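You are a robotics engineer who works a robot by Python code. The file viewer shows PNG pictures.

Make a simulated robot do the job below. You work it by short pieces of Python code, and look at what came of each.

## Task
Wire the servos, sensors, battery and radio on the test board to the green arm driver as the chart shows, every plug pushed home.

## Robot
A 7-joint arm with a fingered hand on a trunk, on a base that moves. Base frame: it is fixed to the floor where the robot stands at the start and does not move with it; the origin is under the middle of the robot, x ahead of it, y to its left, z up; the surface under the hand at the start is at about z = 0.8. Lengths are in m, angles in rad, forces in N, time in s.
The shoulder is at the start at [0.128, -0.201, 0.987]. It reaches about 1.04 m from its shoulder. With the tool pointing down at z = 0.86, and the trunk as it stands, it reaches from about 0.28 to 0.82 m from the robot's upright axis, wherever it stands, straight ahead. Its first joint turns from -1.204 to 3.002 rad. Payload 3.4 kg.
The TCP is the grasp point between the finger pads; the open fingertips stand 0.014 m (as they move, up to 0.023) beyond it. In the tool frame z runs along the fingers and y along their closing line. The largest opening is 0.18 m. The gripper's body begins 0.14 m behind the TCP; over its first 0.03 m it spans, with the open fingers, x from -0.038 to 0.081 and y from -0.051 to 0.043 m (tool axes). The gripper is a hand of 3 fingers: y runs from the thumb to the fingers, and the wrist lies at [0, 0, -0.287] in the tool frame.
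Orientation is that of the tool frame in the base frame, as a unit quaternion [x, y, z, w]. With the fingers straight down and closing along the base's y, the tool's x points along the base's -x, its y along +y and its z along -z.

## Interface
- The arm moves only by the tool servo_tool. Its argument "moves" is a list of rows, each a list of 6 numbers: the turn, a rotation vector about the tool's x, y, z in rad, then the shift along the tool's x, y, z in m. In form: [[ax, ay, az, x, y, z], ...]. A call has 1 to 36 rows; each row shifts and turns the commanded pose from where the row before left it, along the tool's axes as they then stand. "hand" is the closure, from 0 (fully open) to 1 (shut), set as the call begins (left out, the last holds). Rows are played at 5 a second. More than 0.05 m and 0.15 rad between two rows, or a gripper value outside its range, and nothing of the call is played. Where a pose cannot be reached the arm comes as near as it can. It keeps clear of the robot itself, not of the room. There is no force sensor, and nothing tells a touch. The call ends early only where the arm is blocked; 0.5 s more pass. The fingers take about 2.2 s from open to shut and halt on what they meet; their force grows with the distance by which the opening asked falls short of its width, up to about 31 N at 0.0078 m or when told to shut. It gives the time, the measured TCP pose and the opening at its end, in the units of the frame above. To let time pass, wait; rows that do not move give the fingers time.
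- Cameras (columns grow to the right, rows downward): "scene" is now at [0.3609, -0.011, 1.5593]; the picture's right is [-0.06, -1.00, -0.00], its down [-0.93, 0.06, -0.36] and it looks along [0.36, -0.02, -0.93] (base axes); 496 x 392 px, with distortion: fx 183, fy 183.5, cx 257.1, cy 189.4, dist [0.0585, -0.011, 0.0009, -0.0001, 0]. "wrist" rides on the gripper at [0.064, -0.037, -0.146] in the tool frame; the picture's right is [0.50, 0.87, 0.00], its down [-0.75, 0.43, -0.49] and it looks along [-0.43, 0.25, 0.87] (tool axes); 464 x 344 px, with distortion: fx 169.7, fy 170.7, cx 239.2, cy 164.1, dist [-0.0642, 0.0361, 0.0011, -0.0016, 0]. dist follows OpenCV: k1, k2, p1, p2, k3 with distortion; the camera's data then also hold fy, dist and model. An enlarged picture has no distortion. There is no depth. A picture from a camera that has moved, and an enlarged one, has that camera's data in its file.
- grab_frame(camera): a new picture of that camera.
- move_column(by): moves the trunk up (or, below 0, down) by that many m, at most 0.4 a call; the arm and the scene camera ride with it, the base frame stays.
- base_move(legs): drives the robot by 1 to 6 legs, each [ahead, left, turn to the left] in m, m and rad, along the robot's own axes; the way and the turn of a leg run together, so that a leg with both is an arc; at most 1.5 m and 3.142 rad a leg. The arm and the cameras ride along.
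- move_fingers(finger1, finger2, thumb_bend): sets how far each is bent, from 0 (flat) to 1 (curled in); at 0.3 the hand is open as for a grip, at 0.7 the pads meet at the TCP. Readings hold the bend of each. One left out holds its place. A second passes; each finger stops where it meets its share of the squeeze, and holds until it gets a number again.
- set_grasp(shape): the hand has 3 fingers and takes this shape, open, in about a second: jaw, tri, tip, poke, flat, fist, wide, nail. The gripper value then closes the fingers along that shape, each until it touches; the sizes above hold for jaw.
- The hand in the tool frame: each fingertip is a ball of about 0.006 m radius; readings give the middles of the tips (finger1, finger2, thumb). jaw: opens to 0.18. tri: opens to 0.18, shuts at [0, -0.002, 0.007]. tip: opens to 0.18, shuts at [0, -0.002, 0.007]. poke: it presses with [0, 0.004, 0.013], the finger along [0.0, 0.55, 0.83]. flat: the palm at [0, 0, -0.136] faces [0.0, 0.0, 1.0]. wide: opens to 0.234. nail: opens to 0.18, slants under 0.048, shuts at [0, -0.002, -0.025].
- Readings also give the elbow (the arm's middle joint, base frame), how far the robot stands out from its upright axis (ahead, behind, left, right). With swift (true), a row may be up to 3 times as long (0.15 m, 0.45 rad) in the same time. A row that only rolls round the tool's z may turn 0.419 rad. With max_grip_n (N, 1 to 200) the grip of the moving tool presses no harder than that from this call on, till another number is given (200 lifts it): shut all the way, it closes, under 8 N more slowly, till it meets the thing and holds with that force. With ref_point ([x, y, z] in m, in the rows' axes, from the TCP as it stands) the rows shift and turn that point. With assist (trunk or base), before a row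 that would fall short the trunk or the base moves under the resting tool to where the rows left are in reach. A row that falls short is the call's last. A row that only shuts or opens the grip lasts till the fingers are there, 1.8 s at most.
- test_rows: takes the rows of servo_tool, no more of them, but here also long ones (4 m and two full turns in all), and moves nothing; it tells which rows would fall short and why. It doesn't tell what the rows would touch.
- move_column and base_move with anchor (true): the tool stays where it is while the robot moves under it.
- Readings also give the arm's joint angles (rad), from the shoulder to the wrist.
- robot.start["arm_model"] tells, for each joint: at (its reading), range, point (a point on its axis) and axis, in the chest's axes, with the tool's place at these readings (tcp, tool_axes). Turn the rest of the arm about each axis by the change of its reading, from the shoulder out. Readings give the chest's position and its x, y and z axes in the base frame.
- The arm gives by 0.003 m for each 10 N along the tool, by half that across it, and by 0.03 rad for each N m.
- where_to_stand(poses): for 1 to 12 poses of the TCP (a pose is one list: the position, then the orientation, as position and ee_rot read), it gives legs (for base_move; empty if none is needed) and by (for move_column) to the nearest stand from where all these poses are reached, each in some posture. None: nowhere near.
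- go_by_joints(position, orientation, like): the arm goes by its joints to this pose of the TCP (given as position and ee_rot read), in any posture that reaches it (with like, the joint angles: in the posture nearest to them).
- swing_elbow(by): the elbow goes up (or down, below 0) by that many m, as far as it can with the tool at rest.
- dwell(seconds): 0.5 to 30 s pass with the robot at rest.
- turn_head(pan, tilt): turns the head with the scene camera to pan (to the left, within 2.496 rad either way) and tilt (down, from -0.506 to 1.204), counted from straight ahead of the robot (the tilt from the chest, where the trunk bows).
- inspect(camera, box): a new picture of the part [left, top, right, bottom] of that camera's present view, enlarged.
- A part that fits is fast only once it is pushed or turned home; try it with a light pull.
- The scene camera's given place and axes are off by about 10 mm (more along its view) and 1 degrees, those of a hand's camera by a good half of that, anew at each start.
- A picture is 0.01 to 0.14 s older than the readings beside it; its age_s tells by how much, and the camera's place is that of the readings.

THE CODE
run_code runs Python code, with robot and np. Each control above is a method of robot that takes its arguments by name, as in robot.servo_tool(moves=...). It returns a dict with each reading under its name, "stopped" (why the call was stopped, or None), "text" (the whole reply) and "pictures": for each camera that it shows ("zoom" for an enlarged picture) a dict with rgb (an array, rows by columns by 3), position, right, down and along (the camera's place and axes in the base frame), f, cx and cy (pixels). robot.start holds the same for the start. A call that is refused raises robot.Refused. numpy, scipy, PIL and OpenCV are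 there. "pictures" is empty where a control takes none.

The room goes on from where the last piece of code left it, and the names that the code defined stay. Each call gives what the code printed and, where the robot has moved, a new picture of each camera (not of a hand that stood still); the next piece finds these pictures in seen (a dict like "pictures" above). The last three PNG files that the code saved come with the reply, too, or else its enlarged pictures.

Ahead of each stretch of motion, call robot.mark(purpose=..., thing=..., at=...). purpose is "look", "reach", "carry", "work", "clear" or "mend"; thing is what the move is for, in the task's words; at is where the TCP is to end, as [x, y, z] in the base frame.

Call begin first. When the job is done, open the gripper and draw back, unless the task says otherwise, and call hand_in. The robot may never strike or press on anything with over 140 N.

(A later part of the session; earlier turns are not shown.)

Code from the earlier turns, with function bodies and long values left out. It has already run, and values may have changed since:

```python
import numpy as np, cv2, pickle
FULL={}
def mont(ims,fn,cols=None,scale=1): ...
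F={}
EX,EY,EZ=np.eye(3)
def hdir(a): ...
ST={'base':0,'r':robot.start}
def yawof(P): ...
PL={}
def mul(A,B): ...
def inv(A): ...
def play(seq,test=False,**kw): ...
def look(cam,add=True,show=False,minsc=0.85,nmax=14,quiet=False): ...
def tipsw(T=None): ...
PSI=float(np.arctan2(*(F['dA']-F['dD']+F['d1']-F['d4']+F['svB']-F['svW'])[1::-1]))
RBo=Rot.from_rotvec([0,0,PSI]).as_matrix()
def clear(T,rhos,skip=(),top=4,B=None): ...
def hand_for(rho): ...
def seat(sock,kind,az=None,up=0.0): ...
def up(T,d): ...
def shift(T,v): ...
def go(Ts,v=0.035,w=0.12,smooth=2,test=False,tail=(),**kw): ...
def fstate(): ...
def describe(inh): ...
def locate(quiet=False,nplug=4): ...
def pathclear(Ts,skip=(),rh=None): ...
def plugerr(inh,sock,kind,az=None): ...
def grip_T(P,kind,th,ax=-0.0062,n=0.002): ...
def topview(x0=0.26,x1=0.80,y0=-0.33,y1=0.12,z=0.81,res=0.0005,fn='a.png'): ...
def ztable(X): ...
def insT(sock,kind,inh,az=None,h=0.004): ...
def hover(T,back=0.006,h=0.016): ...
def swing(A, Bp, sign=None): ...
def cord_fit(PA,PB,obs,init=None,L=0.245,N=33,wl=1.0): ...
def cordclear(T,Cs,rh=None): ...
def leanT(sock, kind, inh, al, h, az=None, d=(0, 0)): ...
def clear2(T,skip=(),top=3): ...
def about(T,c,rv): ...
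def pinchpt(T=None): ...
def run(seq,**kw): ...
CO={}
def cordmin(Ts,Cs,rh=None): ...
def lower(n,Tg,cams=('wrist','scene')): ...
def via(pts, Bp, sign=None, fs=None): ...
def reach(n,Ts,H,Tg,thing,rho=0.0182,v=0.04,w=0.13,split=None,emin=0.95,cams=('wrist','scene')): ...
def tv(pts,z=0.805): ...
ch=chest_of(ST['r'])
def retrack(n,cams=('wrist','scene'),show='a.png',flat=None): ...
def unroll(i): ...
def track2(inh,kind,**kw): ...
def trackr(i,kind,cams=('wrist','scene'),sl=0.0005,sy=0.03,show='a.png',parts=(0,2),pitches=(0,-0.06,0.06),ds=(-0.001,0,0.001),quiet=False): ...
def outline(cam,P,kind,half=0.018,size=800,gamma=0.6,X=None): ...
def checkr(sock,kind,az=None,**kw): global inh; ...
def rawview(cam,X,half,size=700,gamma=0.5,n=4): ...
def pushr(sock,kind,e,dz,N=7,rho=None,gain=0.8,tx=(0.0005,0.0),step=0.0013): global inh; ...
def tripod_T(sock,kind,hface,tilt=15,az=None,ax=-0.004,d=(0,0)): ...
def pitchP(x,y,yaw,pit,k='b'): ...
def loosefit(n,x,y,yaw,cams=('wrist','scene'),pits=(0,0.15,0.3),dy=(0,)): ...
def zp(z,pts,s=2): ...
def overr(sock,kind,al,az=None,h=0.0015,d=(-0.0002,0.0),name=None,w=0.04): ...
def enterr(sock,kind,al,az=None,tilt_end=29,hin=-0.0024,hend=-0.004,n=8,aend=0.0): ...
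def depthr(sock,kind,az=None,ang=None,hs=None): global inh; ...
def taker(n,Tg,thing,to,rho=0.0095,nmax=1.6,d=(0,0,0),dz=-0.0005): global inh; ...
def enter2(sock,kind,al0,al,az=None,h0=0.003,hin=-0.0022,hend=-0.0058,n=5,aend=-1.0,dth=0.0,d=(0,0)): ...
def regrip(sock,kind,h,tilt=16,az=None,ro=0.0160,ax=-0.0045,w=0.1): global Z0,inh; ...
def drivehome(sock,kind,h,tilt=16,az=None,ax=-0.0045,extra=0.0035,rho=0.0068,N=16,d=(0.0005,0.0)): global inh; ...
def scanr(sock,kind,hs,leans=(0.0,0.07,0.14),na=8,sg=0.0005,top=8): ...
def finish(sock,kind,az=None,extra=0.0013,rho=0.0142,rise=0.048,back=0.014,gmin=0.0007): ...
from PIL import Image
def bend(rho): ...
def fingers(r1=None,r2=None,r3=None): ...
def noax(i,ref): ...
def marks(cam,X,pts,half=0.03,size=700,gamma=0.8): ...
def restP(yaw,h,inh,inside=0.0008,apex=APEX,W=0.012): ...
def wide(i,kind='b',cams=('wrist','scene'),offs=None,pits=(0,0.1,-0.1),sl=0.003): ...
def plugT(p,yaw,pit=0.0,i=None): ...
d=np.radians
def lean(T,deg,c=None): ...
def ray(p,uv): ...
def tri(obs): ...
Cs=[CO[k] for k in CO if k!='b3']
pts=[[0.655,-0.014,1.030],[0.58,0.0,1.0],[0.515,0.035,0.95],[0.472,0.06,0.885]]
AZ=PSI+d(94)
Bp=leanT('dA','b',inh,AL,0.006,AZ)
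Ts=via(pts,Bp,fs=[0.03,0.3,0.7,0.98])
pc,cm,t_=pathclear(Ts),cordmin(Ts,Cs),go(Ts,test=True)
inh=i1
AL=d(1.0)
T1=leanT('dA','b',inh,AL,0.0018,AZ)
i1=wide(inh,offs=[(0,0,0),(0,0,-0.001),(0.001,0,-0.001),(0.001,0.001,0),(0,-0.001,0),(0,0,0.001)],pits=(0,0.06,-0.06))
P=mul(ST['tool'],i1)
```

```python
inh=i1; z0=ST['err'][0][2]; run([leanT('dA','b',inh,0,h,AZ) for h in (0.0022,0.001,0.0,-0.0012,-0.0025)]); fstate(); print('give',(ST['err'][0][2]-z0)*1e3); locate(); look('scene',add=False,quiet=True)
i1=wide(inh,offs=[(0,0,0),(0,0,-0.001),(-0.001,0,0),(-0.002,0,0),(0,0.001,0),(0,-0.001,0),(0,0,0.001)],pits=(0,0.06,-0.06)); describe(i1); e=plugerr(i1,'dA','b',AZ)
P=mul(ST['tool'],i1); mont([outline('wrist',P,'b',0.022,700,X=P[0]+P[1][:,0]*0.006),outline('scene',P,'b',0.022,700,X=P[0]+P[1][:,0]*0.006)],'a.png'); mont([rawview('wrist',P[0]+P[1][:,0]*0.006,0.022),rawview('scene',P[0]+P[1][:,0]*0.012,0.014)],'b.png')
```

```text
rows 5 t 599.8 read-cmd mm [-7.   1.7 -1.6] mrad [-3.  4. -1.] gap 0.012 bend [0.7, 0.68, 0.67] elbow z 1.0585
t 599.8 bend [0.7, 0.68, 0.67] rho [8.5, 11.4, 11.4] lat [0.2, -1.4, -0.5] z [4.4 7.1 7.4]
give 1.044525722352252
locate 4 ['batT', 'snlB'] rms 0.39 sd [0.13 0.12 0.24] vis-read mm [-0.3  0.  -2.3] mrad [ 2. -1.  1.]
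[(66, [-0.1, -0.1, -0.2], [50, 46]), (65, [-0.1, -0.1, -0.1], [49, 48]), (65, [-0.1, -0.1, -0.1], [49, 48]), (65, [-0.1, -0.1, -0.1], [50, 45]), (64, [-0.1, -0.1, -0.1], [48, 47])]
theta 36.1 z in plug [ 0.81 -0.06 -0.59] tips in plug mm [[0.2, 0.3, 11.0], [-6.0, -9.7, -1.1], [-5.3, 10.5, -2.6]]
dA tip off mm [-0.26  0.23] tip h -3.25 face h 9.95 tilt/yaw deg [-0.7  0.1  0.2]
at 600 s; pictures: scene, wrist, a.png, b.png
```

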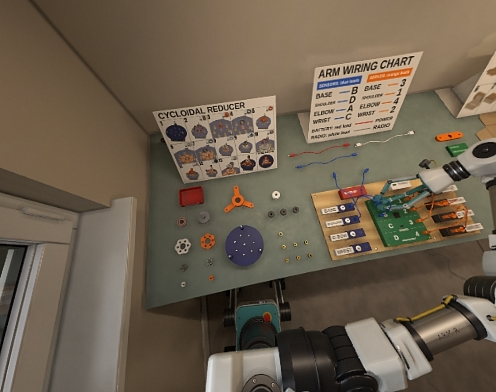

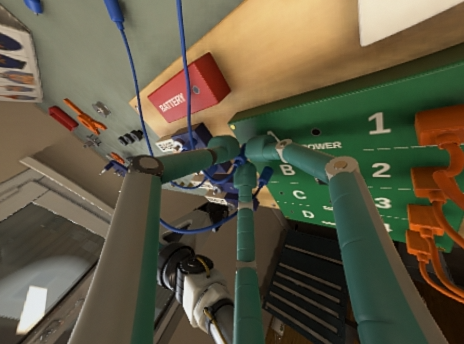

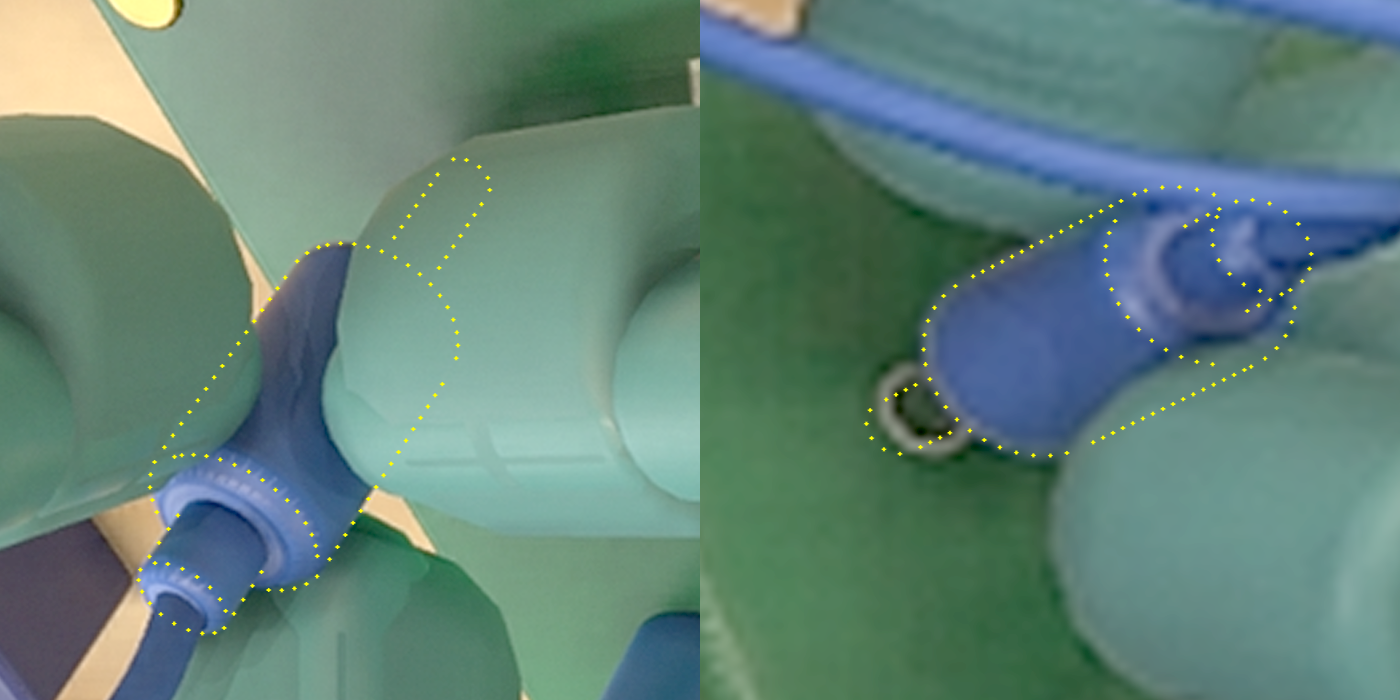

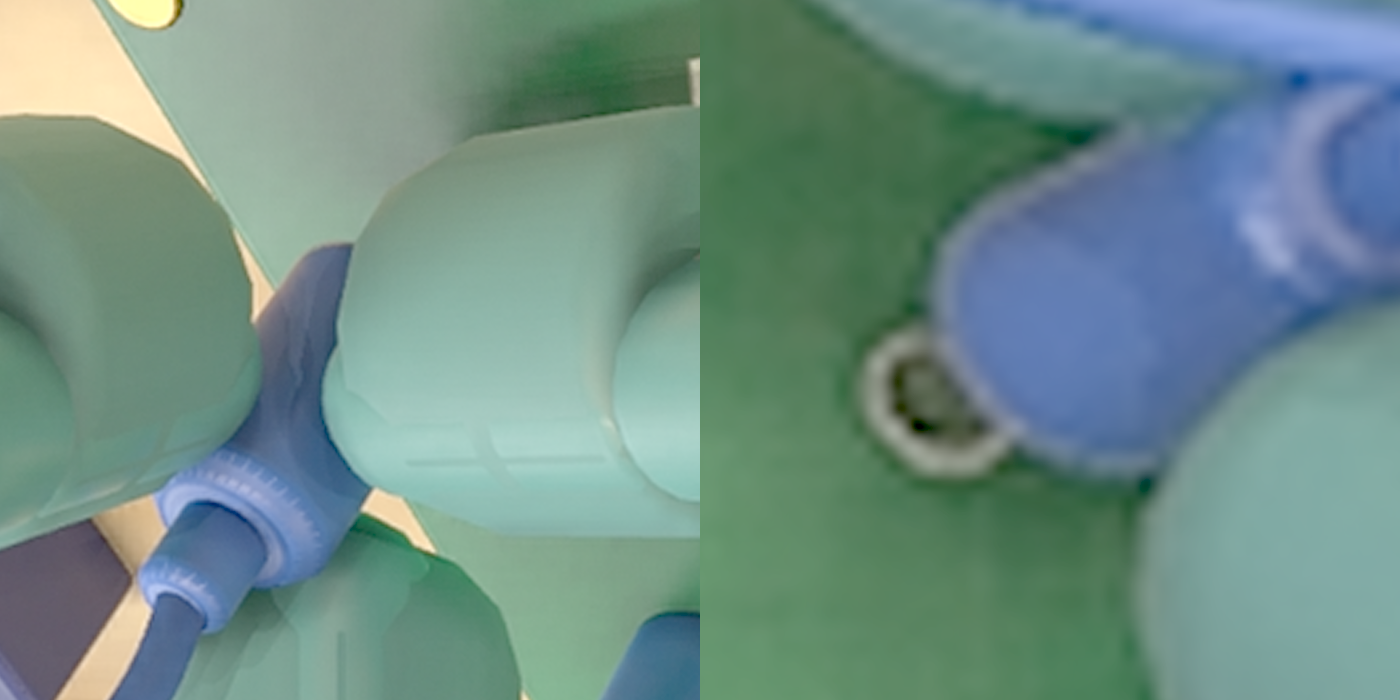

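```python
inh=i1; Z0=ST['err'][0][2]
for tl in (0,6,12):
  for ro in (0,-15,-30):
    T=leanT('dA','b',inh,0,-0.0142,AZ); c=pinchpt(T); T=about(T,c,np.cross(EZ,hdir(AZ))*d(tl)); T=about(T,F['dA'],EZ*d(ro)); print(tl,ro,round(np.degrees(np.arccos(-T[1][2,2]))),cordclear(T,Cs)[:2],clear2(T,top=2))
```

```text
0 0 36 (np.float64(9.7), 'f2.18') [(0.2, 'driver', 'f1.47'), (8.3, 'driver', 'th.0')]
0 -15 36 (np.float64(0.9), 'f2.19') [(0.2, 'driver', 'f1.47'), (8.3, 'driver', 'th.0')]
0 -30 36 (np.float64(-8.0), 'f2.20') [(0.2, 'driver', 'f1.47'), (8.3, 'driver', 'th.0')]
6 0 30 (np.float64(4.4), 'f2.19') [(3.0, 'driver', 'f1.47'), (8.2, 'driver', 'th.0')]
6 -15 30 (np.float64(-4.2), 'f2.20') [(3.0, 'driver', 'f1.47'), (8.2, 'driver', 'th.0')]
6 -30 30 (np.float64(-5.6), 'f2.21') [(3.0, 'driver', 'f1.47'), (8.2, 'driver', 'th.0')]
12 0 24 (np.float64(-1.2), 'f2.20') [(5.8, 'driver', 'f1.0'), (8.2, 'driver', 'th.0')]
12 -15 24 (np.float64(-8.6), 'f2.21') [(5.8, 'driver', 'f1.0'), (8.2, 'driver', 'th.0')]
12 -30 24 (np.float64(-0.7), 'f2.22') [(5.8, 'driver', 'f1.0'), (8.2, 'driver', 'th.0')]
at 600 s; pictures: none, as the robot has not moved
```

```python
A=ST['tool']; c=pinchpt(A); u=hdir(AZ); seq=[shift(about(A,c,np.cross(EZ,u)*d(7)*k),-EZ*0.0062*k+(u*0.0004+RBo@np.array([0.0004,0,0]))*k) for k in np.arange(1,6)/5]
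run(seq); fstate(); print('give',(ST['err'][0][2]-Z0)*1e3); P=mul(A,inh); inh=unroll(mul(inv(ST['tool']),up(P,-0.0055))); Ps,h,e=depthr('dA','b')
```

```text
rows 5 t 601.3 read-cmd mm [-8.9  0.7 -1.5] mrad [-4.  6. -3.] gap 0.0116 bend [0.7, 0.68, 0.67] elbow z 1.0594
t 601.3 bend [0.7, 0.68, 0.67] rho [7.0, 11.4, 9.7] lat [-0.6, -1.4, -0.2] z [5.7 7.1 6.6]
give 0.1815955299666605
locate 6 ['batT'] rms 0.45 sd [0.1  0.14 0.13] vis-read mm [ 1.2  1.  -1.6] mrad [ 2.  1. -1.]
dA face h 5.42 expected 5.4 tilt [-0.1  1.7] [45, 47] [(54, np.float64(5.4)), (52, np.float64(5.6)), (49, np.float64(4.2)), (38, np.float64(6.7)), (36, np.float64(6.8)), (29, np.float64(7.5))]
rear off mm [-0.38  1.27] gap if upright 5.45
theta 30.2 z in plug [ 0.86 -0.06 -0.5 ] tips in plug mm [[-0.1, 1.1, 9.7], [-5.4, -9.7, -0.9], [-4.7, 9.2, -1.1]]
[(9.2, 'driver', 'f1.47'), (10.1, 'cab_dB', 'f2.50'), (14.2, 'driver', 'th.0')]
at 601 s; pictures: scene, wrist, a.png
```

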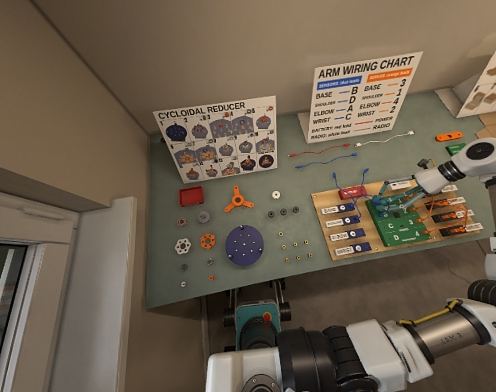

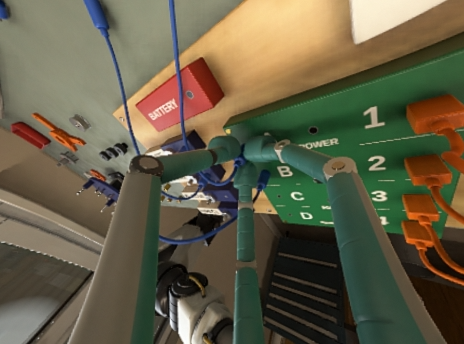

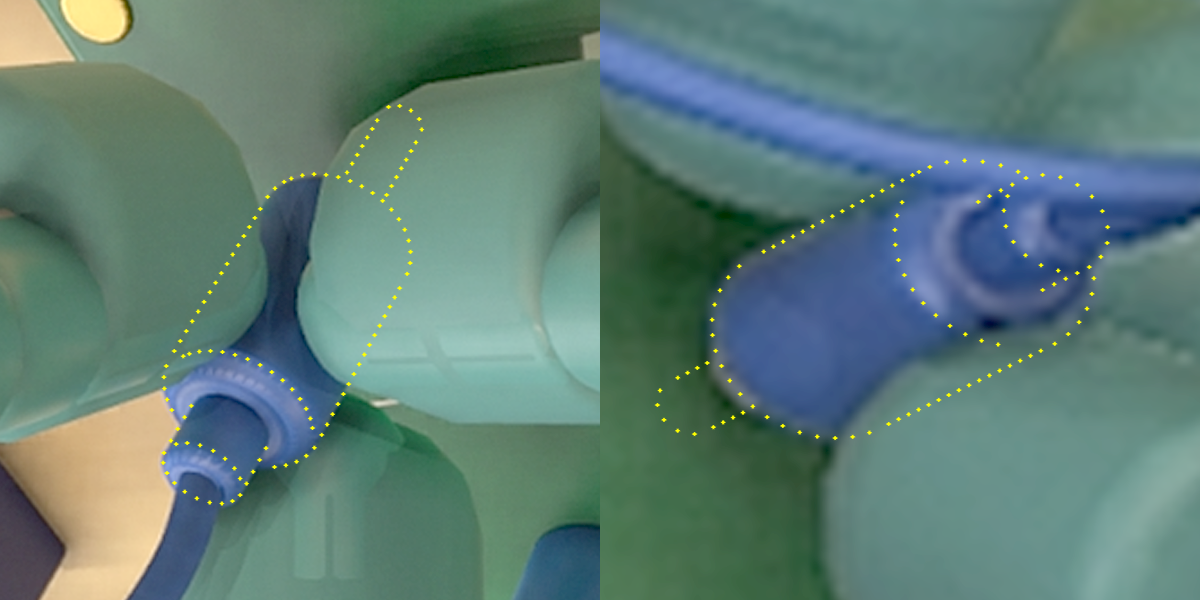

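```python
Ps,h,e=pushr('dA','b',np.array([0.0,0.0]),0.0092,N=15,rho=0.0068,tx=(0.0003,0.0002))
```

```text
rows 9 t 603.6 read-cmd mm [-7.6  1.7  0.5] mrad [-7.  4. -5.] gap 0.0118 bend [0.7, 0.68, 0.68] elbow z 1.058
t 603.6 bend [0.7, 0.68, 0.68] rho [5.7, 10.6, 8.4] lat [1.0, -3.6, -0.7] z [3.7 7.  6.2]
arm gives 2.2
locate 5 ['batT', 'b2R'] rms 0.55 sd [0.1  0.13 0.13] vis-read mm [ 0.3 -0.4 -1.1] mrad [1. 1. 0.]
dA face h -0.42 expected -1.3 tilt [-0.9  1.7] [43, 47] [(51, np.float64(-0.4)), (50, np.float64(-0.3)), (50, np.float64(-0.4)), (48, np.float64(-0.4))]
rear off mm [-0.37  0.74] gap if upright -0.42
theta 30.0 z in plug [ 0.87 -0.07 -0.49] tips in plug mm [[-1.7, 0.3, 9.4], [-3.6, -9.6, 0.9], [-4.0, 8.4, -1.0]]
[(4.5, 'driver', 'f1.47'), (7.6, 'driver', 'th.0'), (8.6, 'driver', 'f2.0')]
at 604 s; pictures: scene, wrist, a.png
```

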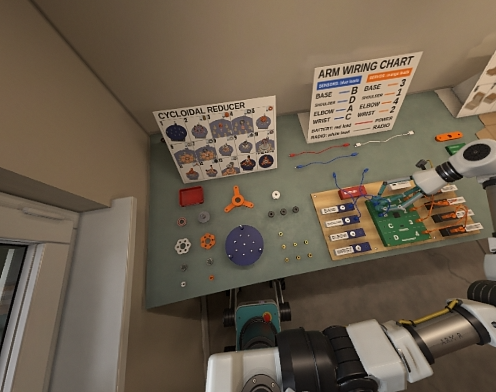

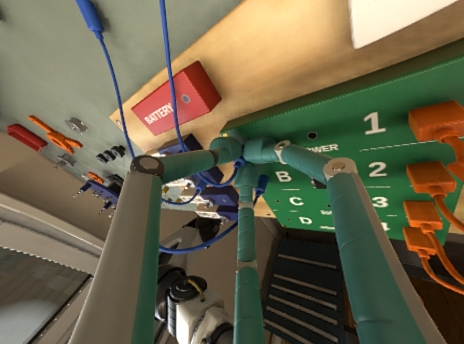

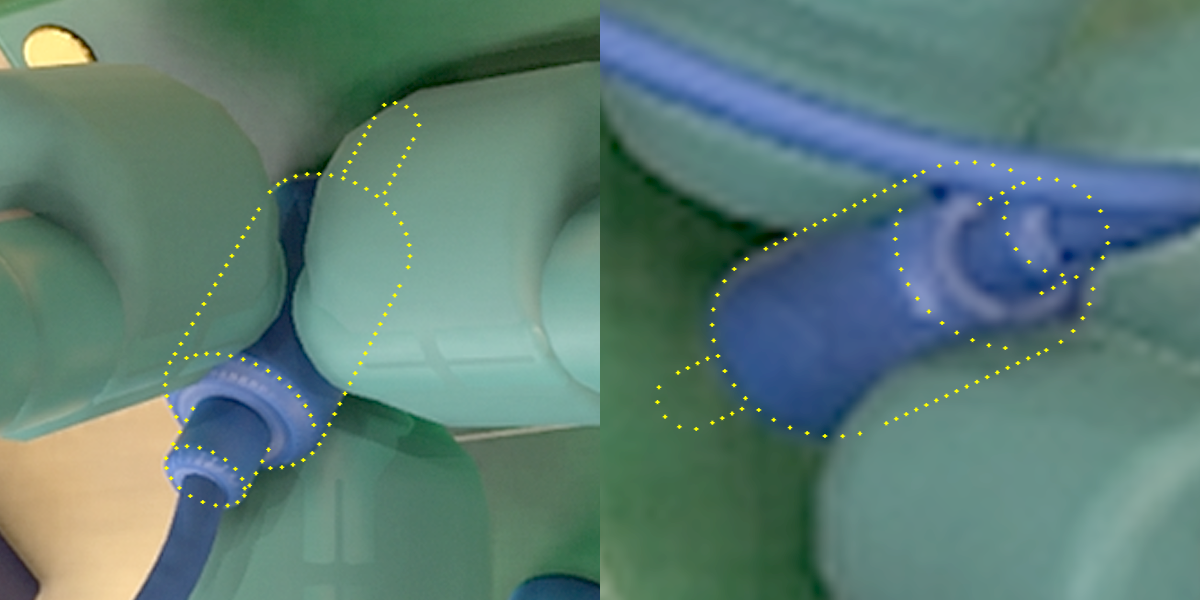

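```python
A=ST['tool']
for bk in ([0,-0.014,0.048],[0.006,-0.02,0.045],[0.012,-0.022,0.045],[0.01,-0.03,0.05]):
    Ts=[up(A,0.012),shift(A,np.array(bk))]; print(bk,cordmin(Ts,Cs,[0.0142]*3),pathclear(Ts,rh=[0.0142]*3))
```

```text
[0, -0.014, 0.048] (0.6, 'f2.18', 0) (((3.1, 'driver', 'f1.47'), 0), 7)
[0.006, -0.02, 0.045] (0.6, 'f2.18', 0) (((3.1, 'driver', 'f1.47'), 0), 7)
[0.012, -0.022, 0.045] (0.7, 'f2.18', 0) (((2.6, 'driver', 'f1.47'), 0), 8)
[0.01, -0.03, 0.05] (0.6, 'f2.18', 0) (((3.2, 'driver', 'f1.47'), 0), 8)
at 604 s; pictures: none, as the robot has not moved
```

```python
ok=finish('dA','b',az=AZ+d(20),extra=0.002,back=0.022,rise=0.045)
```

```text
rows 1 t 604.0 read-cmd mm [-7.6  1.6  2.1] mrad [-7.  4. -5.] gap 0.0119 bend [0.7, 0.68, 0.68] elbow z 1.058
extra give 1.6
rows 4 t 605.3 read-cmd mm [-8.3  1.1 -2.7] mrad [-7.  5. -5.] gap 0.0107 bend [0.7, 0.68, 0.68] elbow z 1.0547
t 605.3 bend [0.7, 0.68, 0.68] rho [7.9, 11.9, 10.8] lat [-0.4, -1.8, 0.4] z [4.4 7.2 6.7]
rows 7 t 607.6 read-cmd mm [-8.9  0.1 -3.4] mrad [-4.  6. -3.] gap 0.0176 bend [0.66, 0.66, 0.66] elbow z 1.0832
locate 7 [] rms 0.61 sd [0.11 0.15 0.15] vis-read mm [ 0.8  1.9 -0.8] mrad [-0.  0. -2.]
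dA seated: face h mm -0.78 off [0.04 0.06] tilt/yaw [-0.9 -0.3  9.8] [136] scores [(104, np.float64(-0.8)), (88, np.float64(-1.6)), (87, np.float64(-1.4))]
dA seated: face h mm -0.83 off [0.02 0.11] tilt/yaw [-0.9 -0.5  6.7] [138, 130] scores [(204, np.float64(-0.8)), (203, np.float64(-0.9)), (201, np.float64(-0.8))]
at 608 s; pictures: scene, wrist, a.png
```

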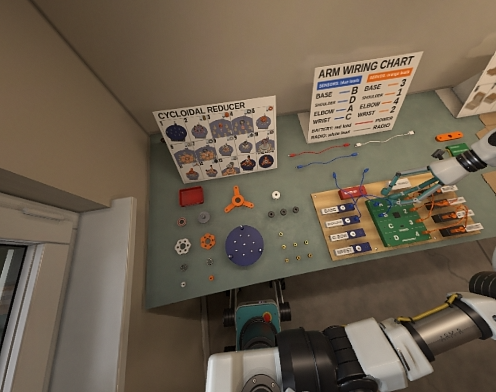

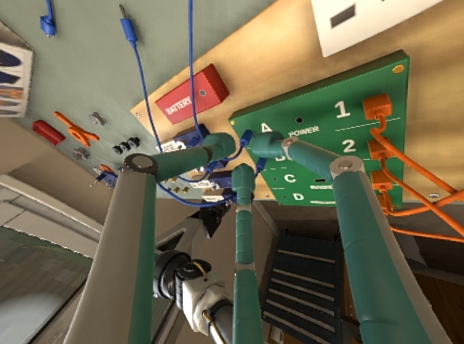

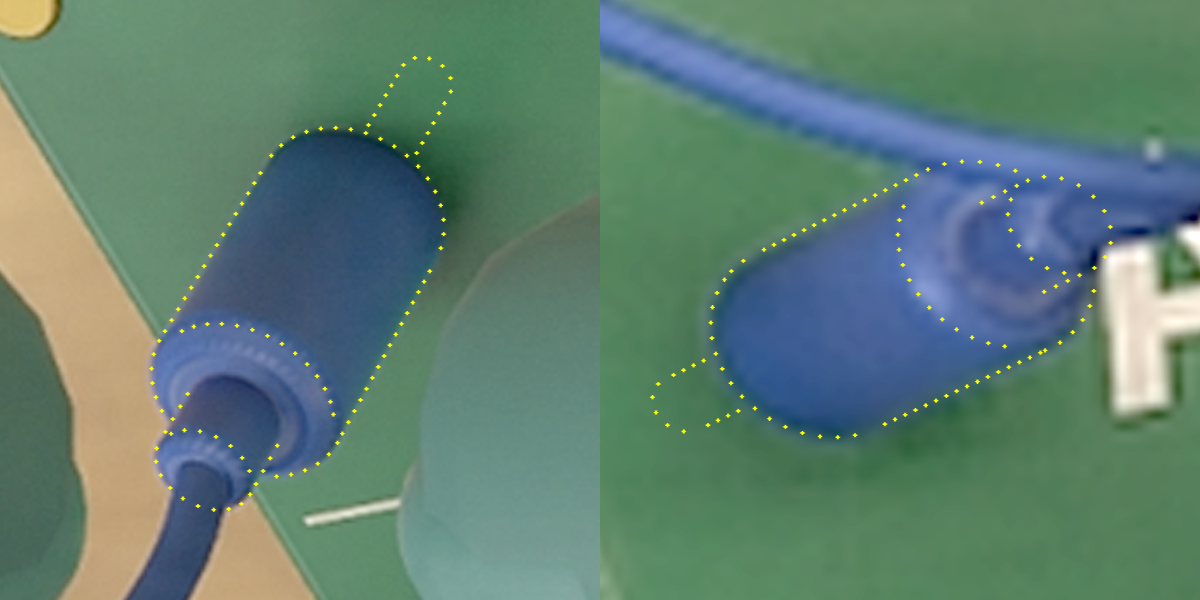

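```python
im=topview(0.26,0.76,-0.12,0.32,z=0.808,res=0.0004,fn='b.png')
r2=robot.inspect(camera='wrist',box=[100,0,300,220]); Image.fromarray(r2['pictures']['zoom']['rgb']).resize((800,880),Image.LANCZOS).save('c.png')
```

```text
at 608 s; pictures: b.png, c.png
```

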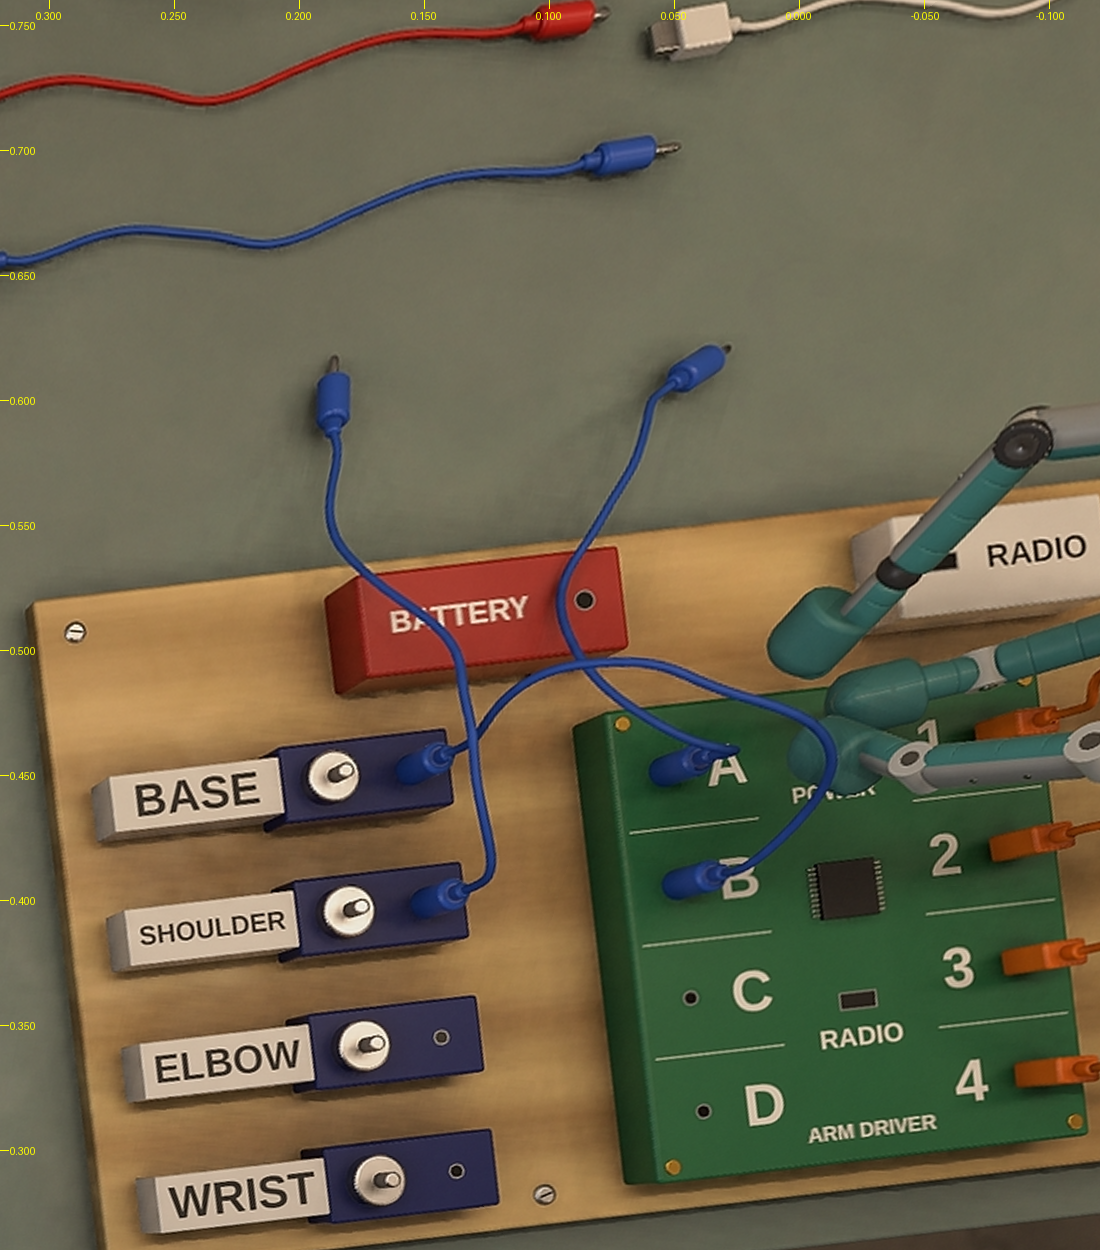

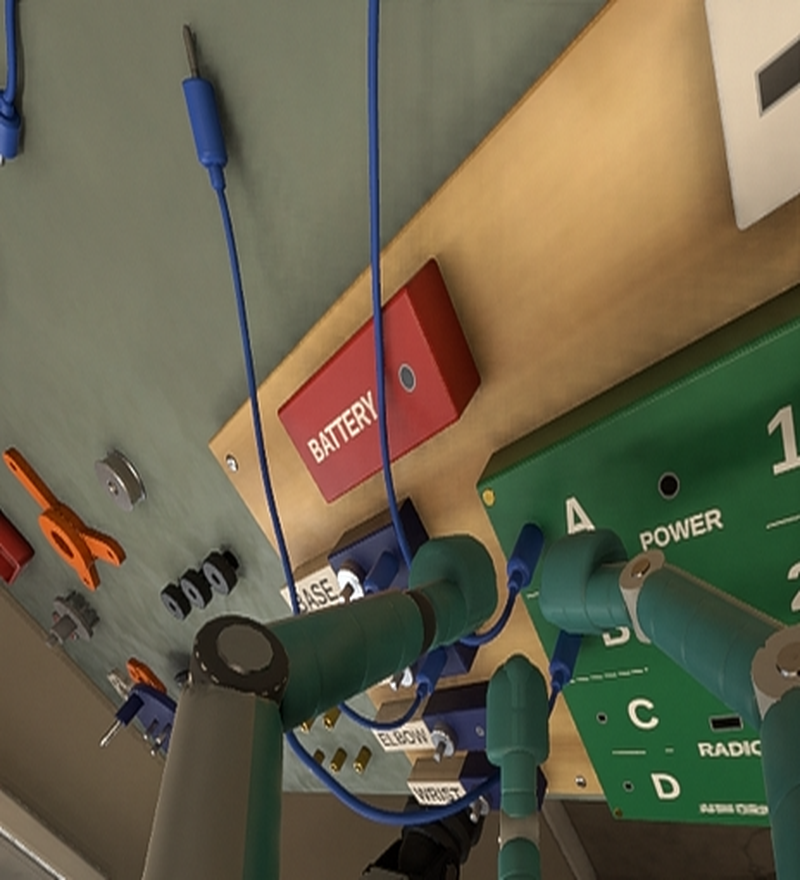

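```python
P=loosefit('b3L',0.612,0.042,-1.0,cams=('scene',),pits=(0.15,0.3,0.45,0.6),dy=(0,0.2))
def px2xy(u,v,x1=0.76,y1=0.32,res=0.0004): return (x1-v*res,y1-u*res)
sc=[px2xy(*p) for p in [(735,748),(690,738),(630,710),(590,675),(565,630),(562,590),(585,545),(620,490),(643,440),(652,405)]]
wr=[(100+u/4,v/4) for u,v in [(500,620),(470,640),(405,555),(390,480),(380,380),(375,250),(373,120),(373,10)]]
CO['b3']=cord_fit(seat('dA','b'),PL['b3L'],[tv(sc,0.808),(FULL['wrist'],wr)],init=[[0.46,0.10,0.885],[0.51,0.13,0.87],[0.57,0.09,0.84]]); print(CO['b3'][::4].round(3).tolist())
```

```text
b3L [0.6117 0.0431 0.8098] yaw -0.993 pitch -21.3 [150] [135, 133, 133, 133, 127, 127, 127, 126]
[[0.445, 0.072, 0.86], [0.447, 0.09, 0.881], [0.458, 0.113, 0.875], [0.481, 0.119, 0.857], [0.507, 0.116, 0.843], [0.533, 0.103, 0.837], [0.558, 0.088, 0.833], [0.583, 0.074, 0.826], [0.604, 0.056, 0.816]]
at 608 s; pictures: a.png
```

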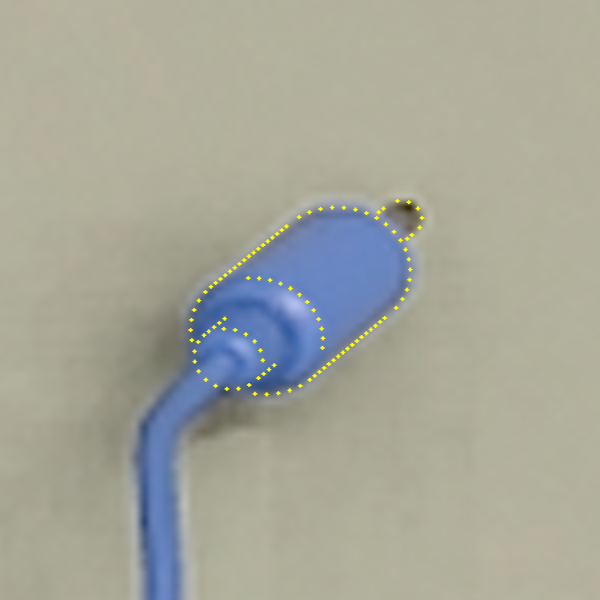

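```python
TH=d(42); Tg=grip_T(PL['b3L'],'b',TH,ax=-0.0052,n=-0.0032); H=hover(Tg); A=ST['tool']; f,an,ro=swing(A,H); print(np.degrees([an,ro])); Cs=list(CO.values())
Ts=[(np.array([0.50,0.03,0.895]),f(0.15)),(np.array([0.57,0.025,0.885]),f(0.7)),(H[0]+[-0.004,0.0,0.022],f(0.98)),H]
print(pathclear(Ts,rh=[0.0165]*3),cordmin(Ts,Cs,[0.0165]*3),go(Ts,test=True),clear(Tg,[0.0165]*3),cordclear(Tg,Cs,[0.0165]*3))
ig=unroll(mul(inv(Tg),PL['b3L'])); r=ST['r']; cur=tuple(r['robot x, y, heading']); print(type(ch),ch if not isinstance(ch,dict) else ch.keys())
for az in (0,-20,-40,20):
    T=leanT('snE','b',ig,d(5),-0.004,PSI+d(az)); print(az,clear(T,[0.011]*3,top=2),cordclear(T,[CO[k] for k in CO if k!='b3'],[0.011]*3))
```

```text
[ 54.4935 -26.1881]
(((5.7, 'b3L', 'f2.0'), 20), 21) (9.0, 'th.0', 17) every row is in reach [(2.2, 'b3L', 'f1.0'), (2.2, 'table', 'f2.0'), (19.3, 'board', 'f2.50'), (28.8, 'battery', 'f2.29')] (np.float64(10.4), 'th.2', np.float64(223.75))
<class 'tuple'> (array([0.0209, 0.5714, 0.9937]), array([[ 0.9307, -0.004 ,  0.3656],
       [ 0.0059,  1.    , -0.0041],
       [-0.3656,  0.006 ,  0.9307]]))
0 [(6.9, 'sensorE', 'f1.47'), (7.7, 'shaftE', 'f2.47')] (np.float64(40.8), 'th.0', np.float64(128.0))
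-20 [(6.3, 'sensorE', 'f1.47'), (8.2, 'shaftW', 'f1.18')] (np.float64(34.8), 'f2.47', np.float64(128.5))
-40 [(2.4, 'shaftW', 'f1.18'), (5.3, 'sensorE', 'f1.47')] (np.float64(28.7), 'f2.47', np.float64(128.5))
20 [(6.3, 'sensorE', 'f1.47'), (7.6, 'shaftE', 'f2.47')] (np.float64(34.8), 'th.47', np.float64(128.5))
at 608 s; pictures: scene, wrist
```

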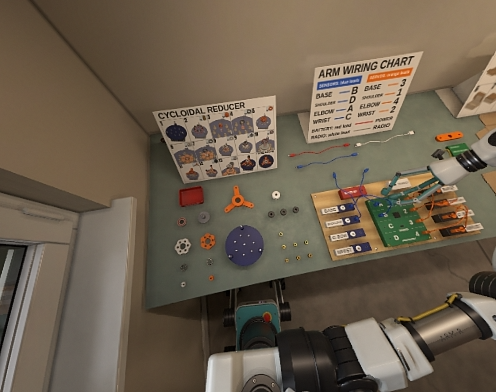

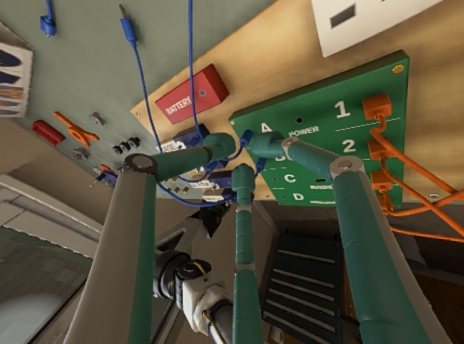

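```python
reach('b3L',Ts,H,Tg,'second plug of the blue ELBOW lead',rho=0.0165,v=0.035)
```

```text
rows 11 t 611.0 read-cmd mm [-8.5 -1.6 -4.7] mrad [ 1.  4. -6.] gap 0.0214 bend [0.65, 0.65, 0.65] elbow z 1.1256
locate 4 ['radT', 'svlB', 'b4R'] rms 0.43 sd [0.11 0.13 0.13] vis-read mm [ 1.3  1.  -0.5] mrad [1. 2. 2.]
tool-aim mm [ 0.83 -2.67 -0.87] mrad [3. 7. 4.]
t 611.0 bend [0.65, 0.65, 0.65] rho [17.8, 17.5, 17.4] lat [0.0, -0.2, -0.7] z [7.8 6.6 7.1]
b3L moved [ 0.5 -0.8 -1.4] yaw -1.017 pitch -21.2 roll -0.0 [138, 85] 172
tips in plug mm [[1.9, -0.4, 28.2], [-16.5, -16.3, 9.7], [-17.3, 13.6, 8.5]]
at 611 s; pictures: scene, wrist, a.png
```

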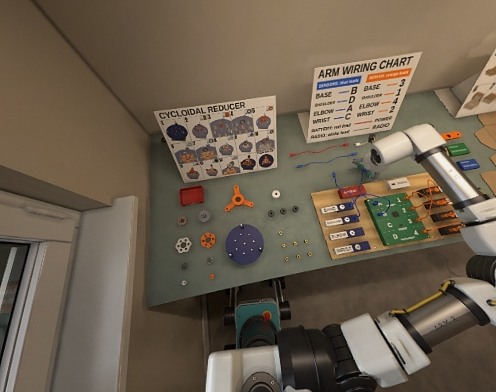

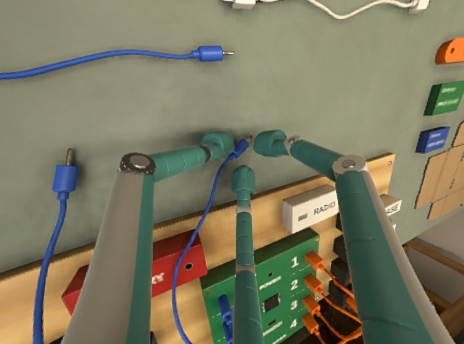

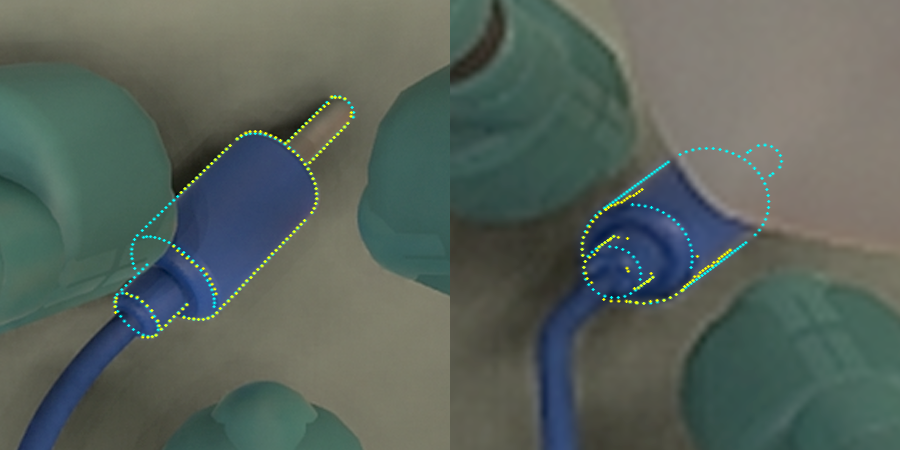

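```python
P=PL['b3L']; P=loosefit('b3L',P[0][0],P[0][1],yawof(P),pits=(0.25,0.32,0.38))
Tg=grip_T(P,'b',TH,ax=-0.0052,n=-0.0028); tp=tipsw(Tg); print('open tips over table',(tp[:,2]-ztable(P[0]))*1e3); z0=ST['err'][0][2]; q=lower('b3L',Tg); print('give',(ST['err'][0][2]-z0)*1e3)
```

```text
b3L [0.6121 0.0423 0.8084] yaw -1.008 pitch -20.2 [133, 111] [176, 167, 157]
open tips over table [18.2709  7.0013  6.242 ]
rows 5 t 612.5 read-cmd mm [-6.8 -0.4 -3.1] mrad [-4.  4. -3.] gap 0.0215 bend [0.65, 0.65, 0.65] elbow z 1.1257
locate 3 ['radT', 'b4R', 'b3L'] rms 0.74 sd [0.21 0.22 0.16] vis-read mm [ 0.6  0.2 -1.4] mrad [-1.  0. -1.]
tool-aim mm [1.01 0.43 0.7 ] mrad [-6. -2. -0.]
t 612.5 bend [0.65, 0.65, 0.65] rho [17.8, 17.5, 17.4] lat [0.0, -0.2, -0.7] z [7.8 6.6 7.1]
b3L moved [0.1 0.5 0.7] yaw -1.014 pitch -20.7 roll -0.0 [141, 0] 109
tips in plug mm [[12.0, 0.8, 15.2], [-6.2, -14.6, -3.9], [-6.4, 15.4, -4.8]]
tips over table [19.1  7.7  6.9]
give 1.5871759321109957
at 613 s; pictures: scene, wrist, a.png
```

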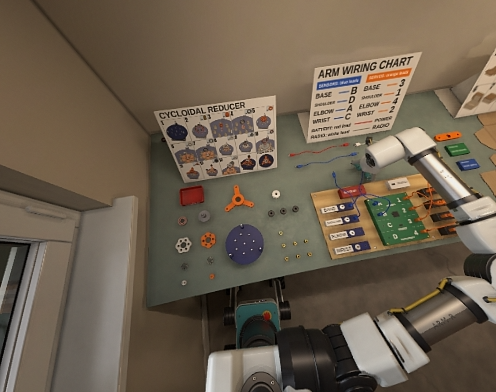

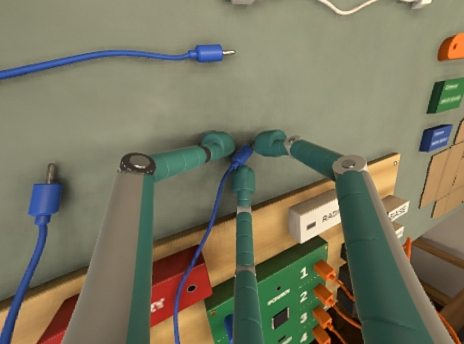

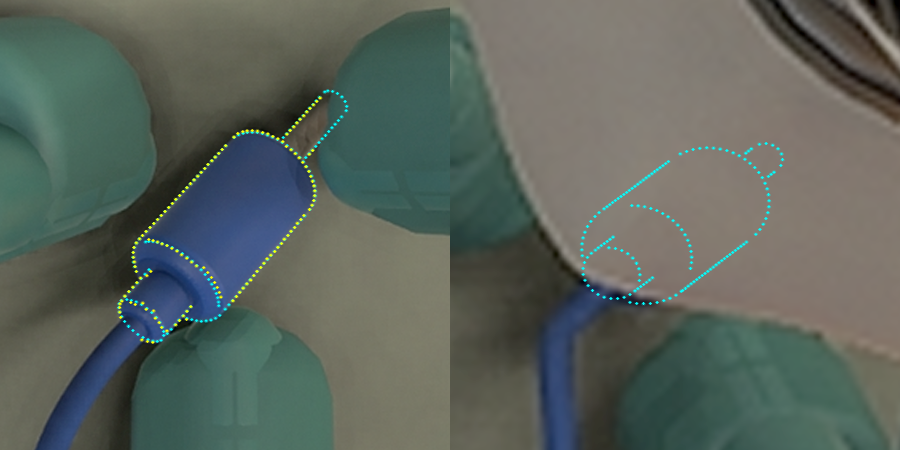

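```python
P=PL.pop('b3L'); play([shift(ST['cmd'],-EZ*0.0004-P[1][:,0]*[1,1,0]*0.0005)],hand=hand_for(0.0095),max_grip_n=7); fstate(); inh=unroll(mul(inv(ST['tool']),P))
robot.mark(purpose='carry',thing='blue ELBOW lead to the ELBOW sensor',at=[float(x) for x in insT('snE','b',inh)[0]])
go([shift(up(ST['tool'],0.032),np.array([-0.012,-0.005,0]))],v=0.010,w=0.06); fstate(); locate(); look('scene',add=False,quiet=True)
inh=wide(inh,offs=[(0,0,0),(0,0,-0.001),(0.001,0,-0.001),(0,0.001,0),(0,-0.001,0),(0,0,0.001)],pits=(0,0.1,-0.06)); describe(inh)
```

```text
rows 1 t 613.4 read-cmd mm [-7.9 -0.6 -3.9] mrad [-4.  4. -3.] gap 0.0138 bend [0.69, 0.68, 0.67] elbow z 1.1257
t 613.4 bend [0.69, 0.68, 0.67] rho [8.7, 12.5, 11.9] lat [0.9, -0.1, 0.2] z [6.3 7.1 7.6]
rows 6 t 615.1 read-cmd mm [-7.7  0.1 -3.9] mrad [-4.  4. -3.] gap 0.0138 bend [0.69, 0.68, 0.67] elbow z 1.131
t 615.1 bend [0.69, 0.68, 0.67] rho [8.7, 11.7, 12.1] lat [0.9, -0.9, -0.9] z [6.3 6.3 5.8]
locate 3 ['radT', 'svlB', 'b4R'] rms 0.3 sd [0.13 0.15 0.16] vis-read mm [ 0.8 -0.1 -1.3] mrad [ 1.  1. -2.]
[(54, [-0.1, 0.2, -0.6], [63, 14]), (54, [-0.1, 0.2, -0.6], [65, 11]), (54, [-0.1, 0.2, -0.6], [62, 14]), (54, [-0.1, 0.2, -0.6], [63, 13]), (54, [-0.1, 0.2, -0.6], [63, 13])]
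theta 36.1 z in plug [ 0.81  0.01 -0.59] tips in plug mm [[4.1, -0.2, 10.3], [-3.9, -10.1, -0.8], [-5.6, 10.5, -1.9]]
at 615 s; pictures: scene, wrist, a.png
```

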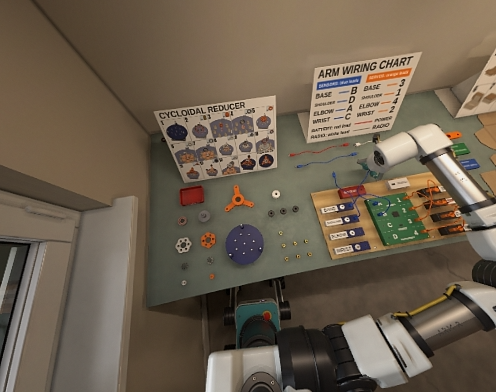

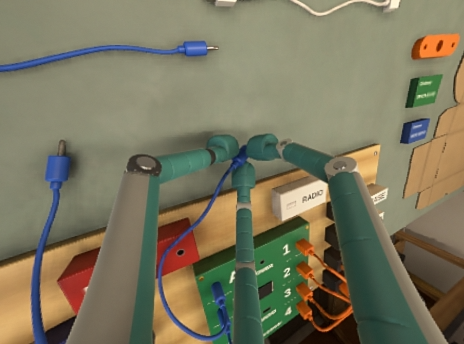

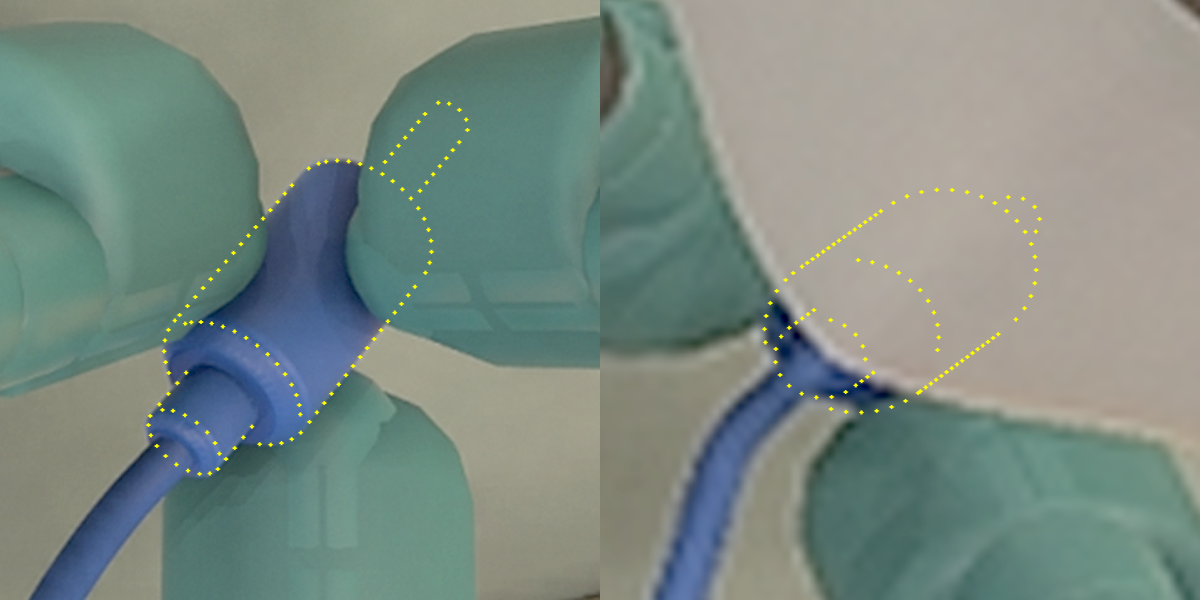

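```python
AZ=PSI-d(5); AL=d(2); Bp=leanT('snE','b',inh,AL,0.006,AZ); Cs=[CO[k] for k in CO if k!='b3']
pts=[[0.55,-0.005,0.90],[0.475,-0.025,0.965],[0.39,-0.005,0.98],[0.335,0.07,0.965],[0.33,0.14,0.905]]
Ts=via(pts,Bp,fs=[0.1,0.35,0.6,0.85,1.0]); print([T[1][:,2].round(2) for T in Ts]); print(pathclear(Ts),cordmin(Ts,Cs),go(Ts,test=True))
```

```text
swing, roll [ 30. 128.]
[array([ 0.29, -0.36, -0.89]), array([ 0.37, -0.27, -0.89]), array([ 0.45, -0.17, -0.88]), array([ 0.52, -0.06, -0.85]), array([ 0.56,  0.  , -0.83]), array([ 0.56,  0.  , -0.83])]
(((14.1, 'shaftE', 'f2.47'), 53), 54) (42.0, 'f2.0', 44) every row is in reach
at 615 s; pictures: scene, wrist
```

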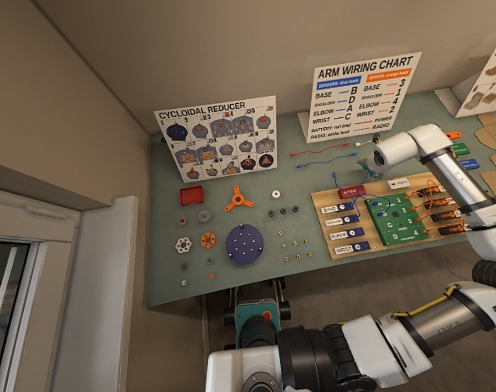

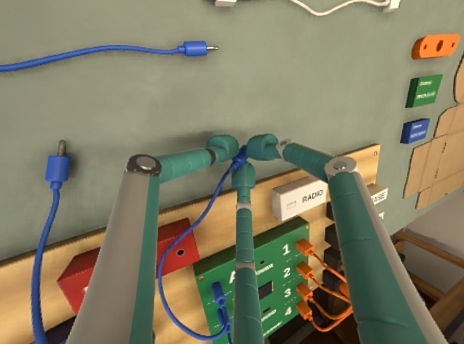

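```python
def checkw(sock,az,kind='b',pits=(0,0.07,-0.07),raw=True):
    global inh
    locate(); look('scene',add=False,quiet=True)
    inh=wide(inh,kind,offs=[(0,0,0),(0,0,-0.001),(0.001,0,-0.001),(-0.001,0,0),(0,0.001,0),(0,-0.001,0),(0,0,0.001)],pits=pits); describe(inh); e=plugerr(inh,sock,kind,az)
    P=mul(ST['tool'],inh); X=P[0]+P[1][:,0]*0.006; mont([outline('wrist',P,kind,0.022,650,X=X),outline('scene',P,kind,0.022,650,X=X)],'a.png'); print(clear2(ST['tool'])); return e
def over_view(box=(315,140,425,250),fn='b.png',n=850):
    r1=robot.inspect(camera='scene',box=list(box)); Image.fromarray(r1['pictures']['zoom']['rgb']).resize((n,n),Image.LANCZOS).save(fn)
go(Ts,v=0.025,w=0.12); fstate(); e=checkw('snE',AZ); over_view()
```

```text
rows 26 t 621.0 read-cmd mm [-7.9 -0.4 -3.5] mrad [-2.  7. -5.] gap 0.0131 bend [0.69, 0.68, 0.67] elbow z 0.8963
t 621.0 bend [0.69, 0.68, 0.67] rho [9.7, 11.1, 12.1] lat [-0.4, 0.8, -0.9] z [6.1 6.1 5.8]
locate 7 [] rms 0.4 sd [0.07 0.11 0.12] vis-read mm [ 0.6  1.8 -0.7] mrad [-0.  1. -1.]
[(84, [-0.8, 0.4, 0.5], [61, 53]), (82, [-0.7, 0.4, 0.4], [62, 56]), (81, [-0.7, 0.4, 0.4], [63, 57]), (80, [-0.8, 0.4, 0.4], [58, 57]), (79, [-0.7, 0.4, 0.4], [61, 54])]
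theta 32.1 z in plug [ 0.85  0.02 -0.53] tips in plug mm [[4.5, 0.6, 11.1], [-3.7, -9.2, -2.3], [-4.8, 10.0, -2.7]]
snE tip off mm [0.66 0.78] tip h 7.71 face h 20.91 tilt/yaw deg [-0.2 -1.6 -0.4]
[(14.4, 'shaftE', 'f2.47'), (20.0, 'sensorE', 'f1.47'), (21.1, 'sensorW', 'f1.47')]
at 621 s; pictures: scene, wrist, a.png, b.png
```

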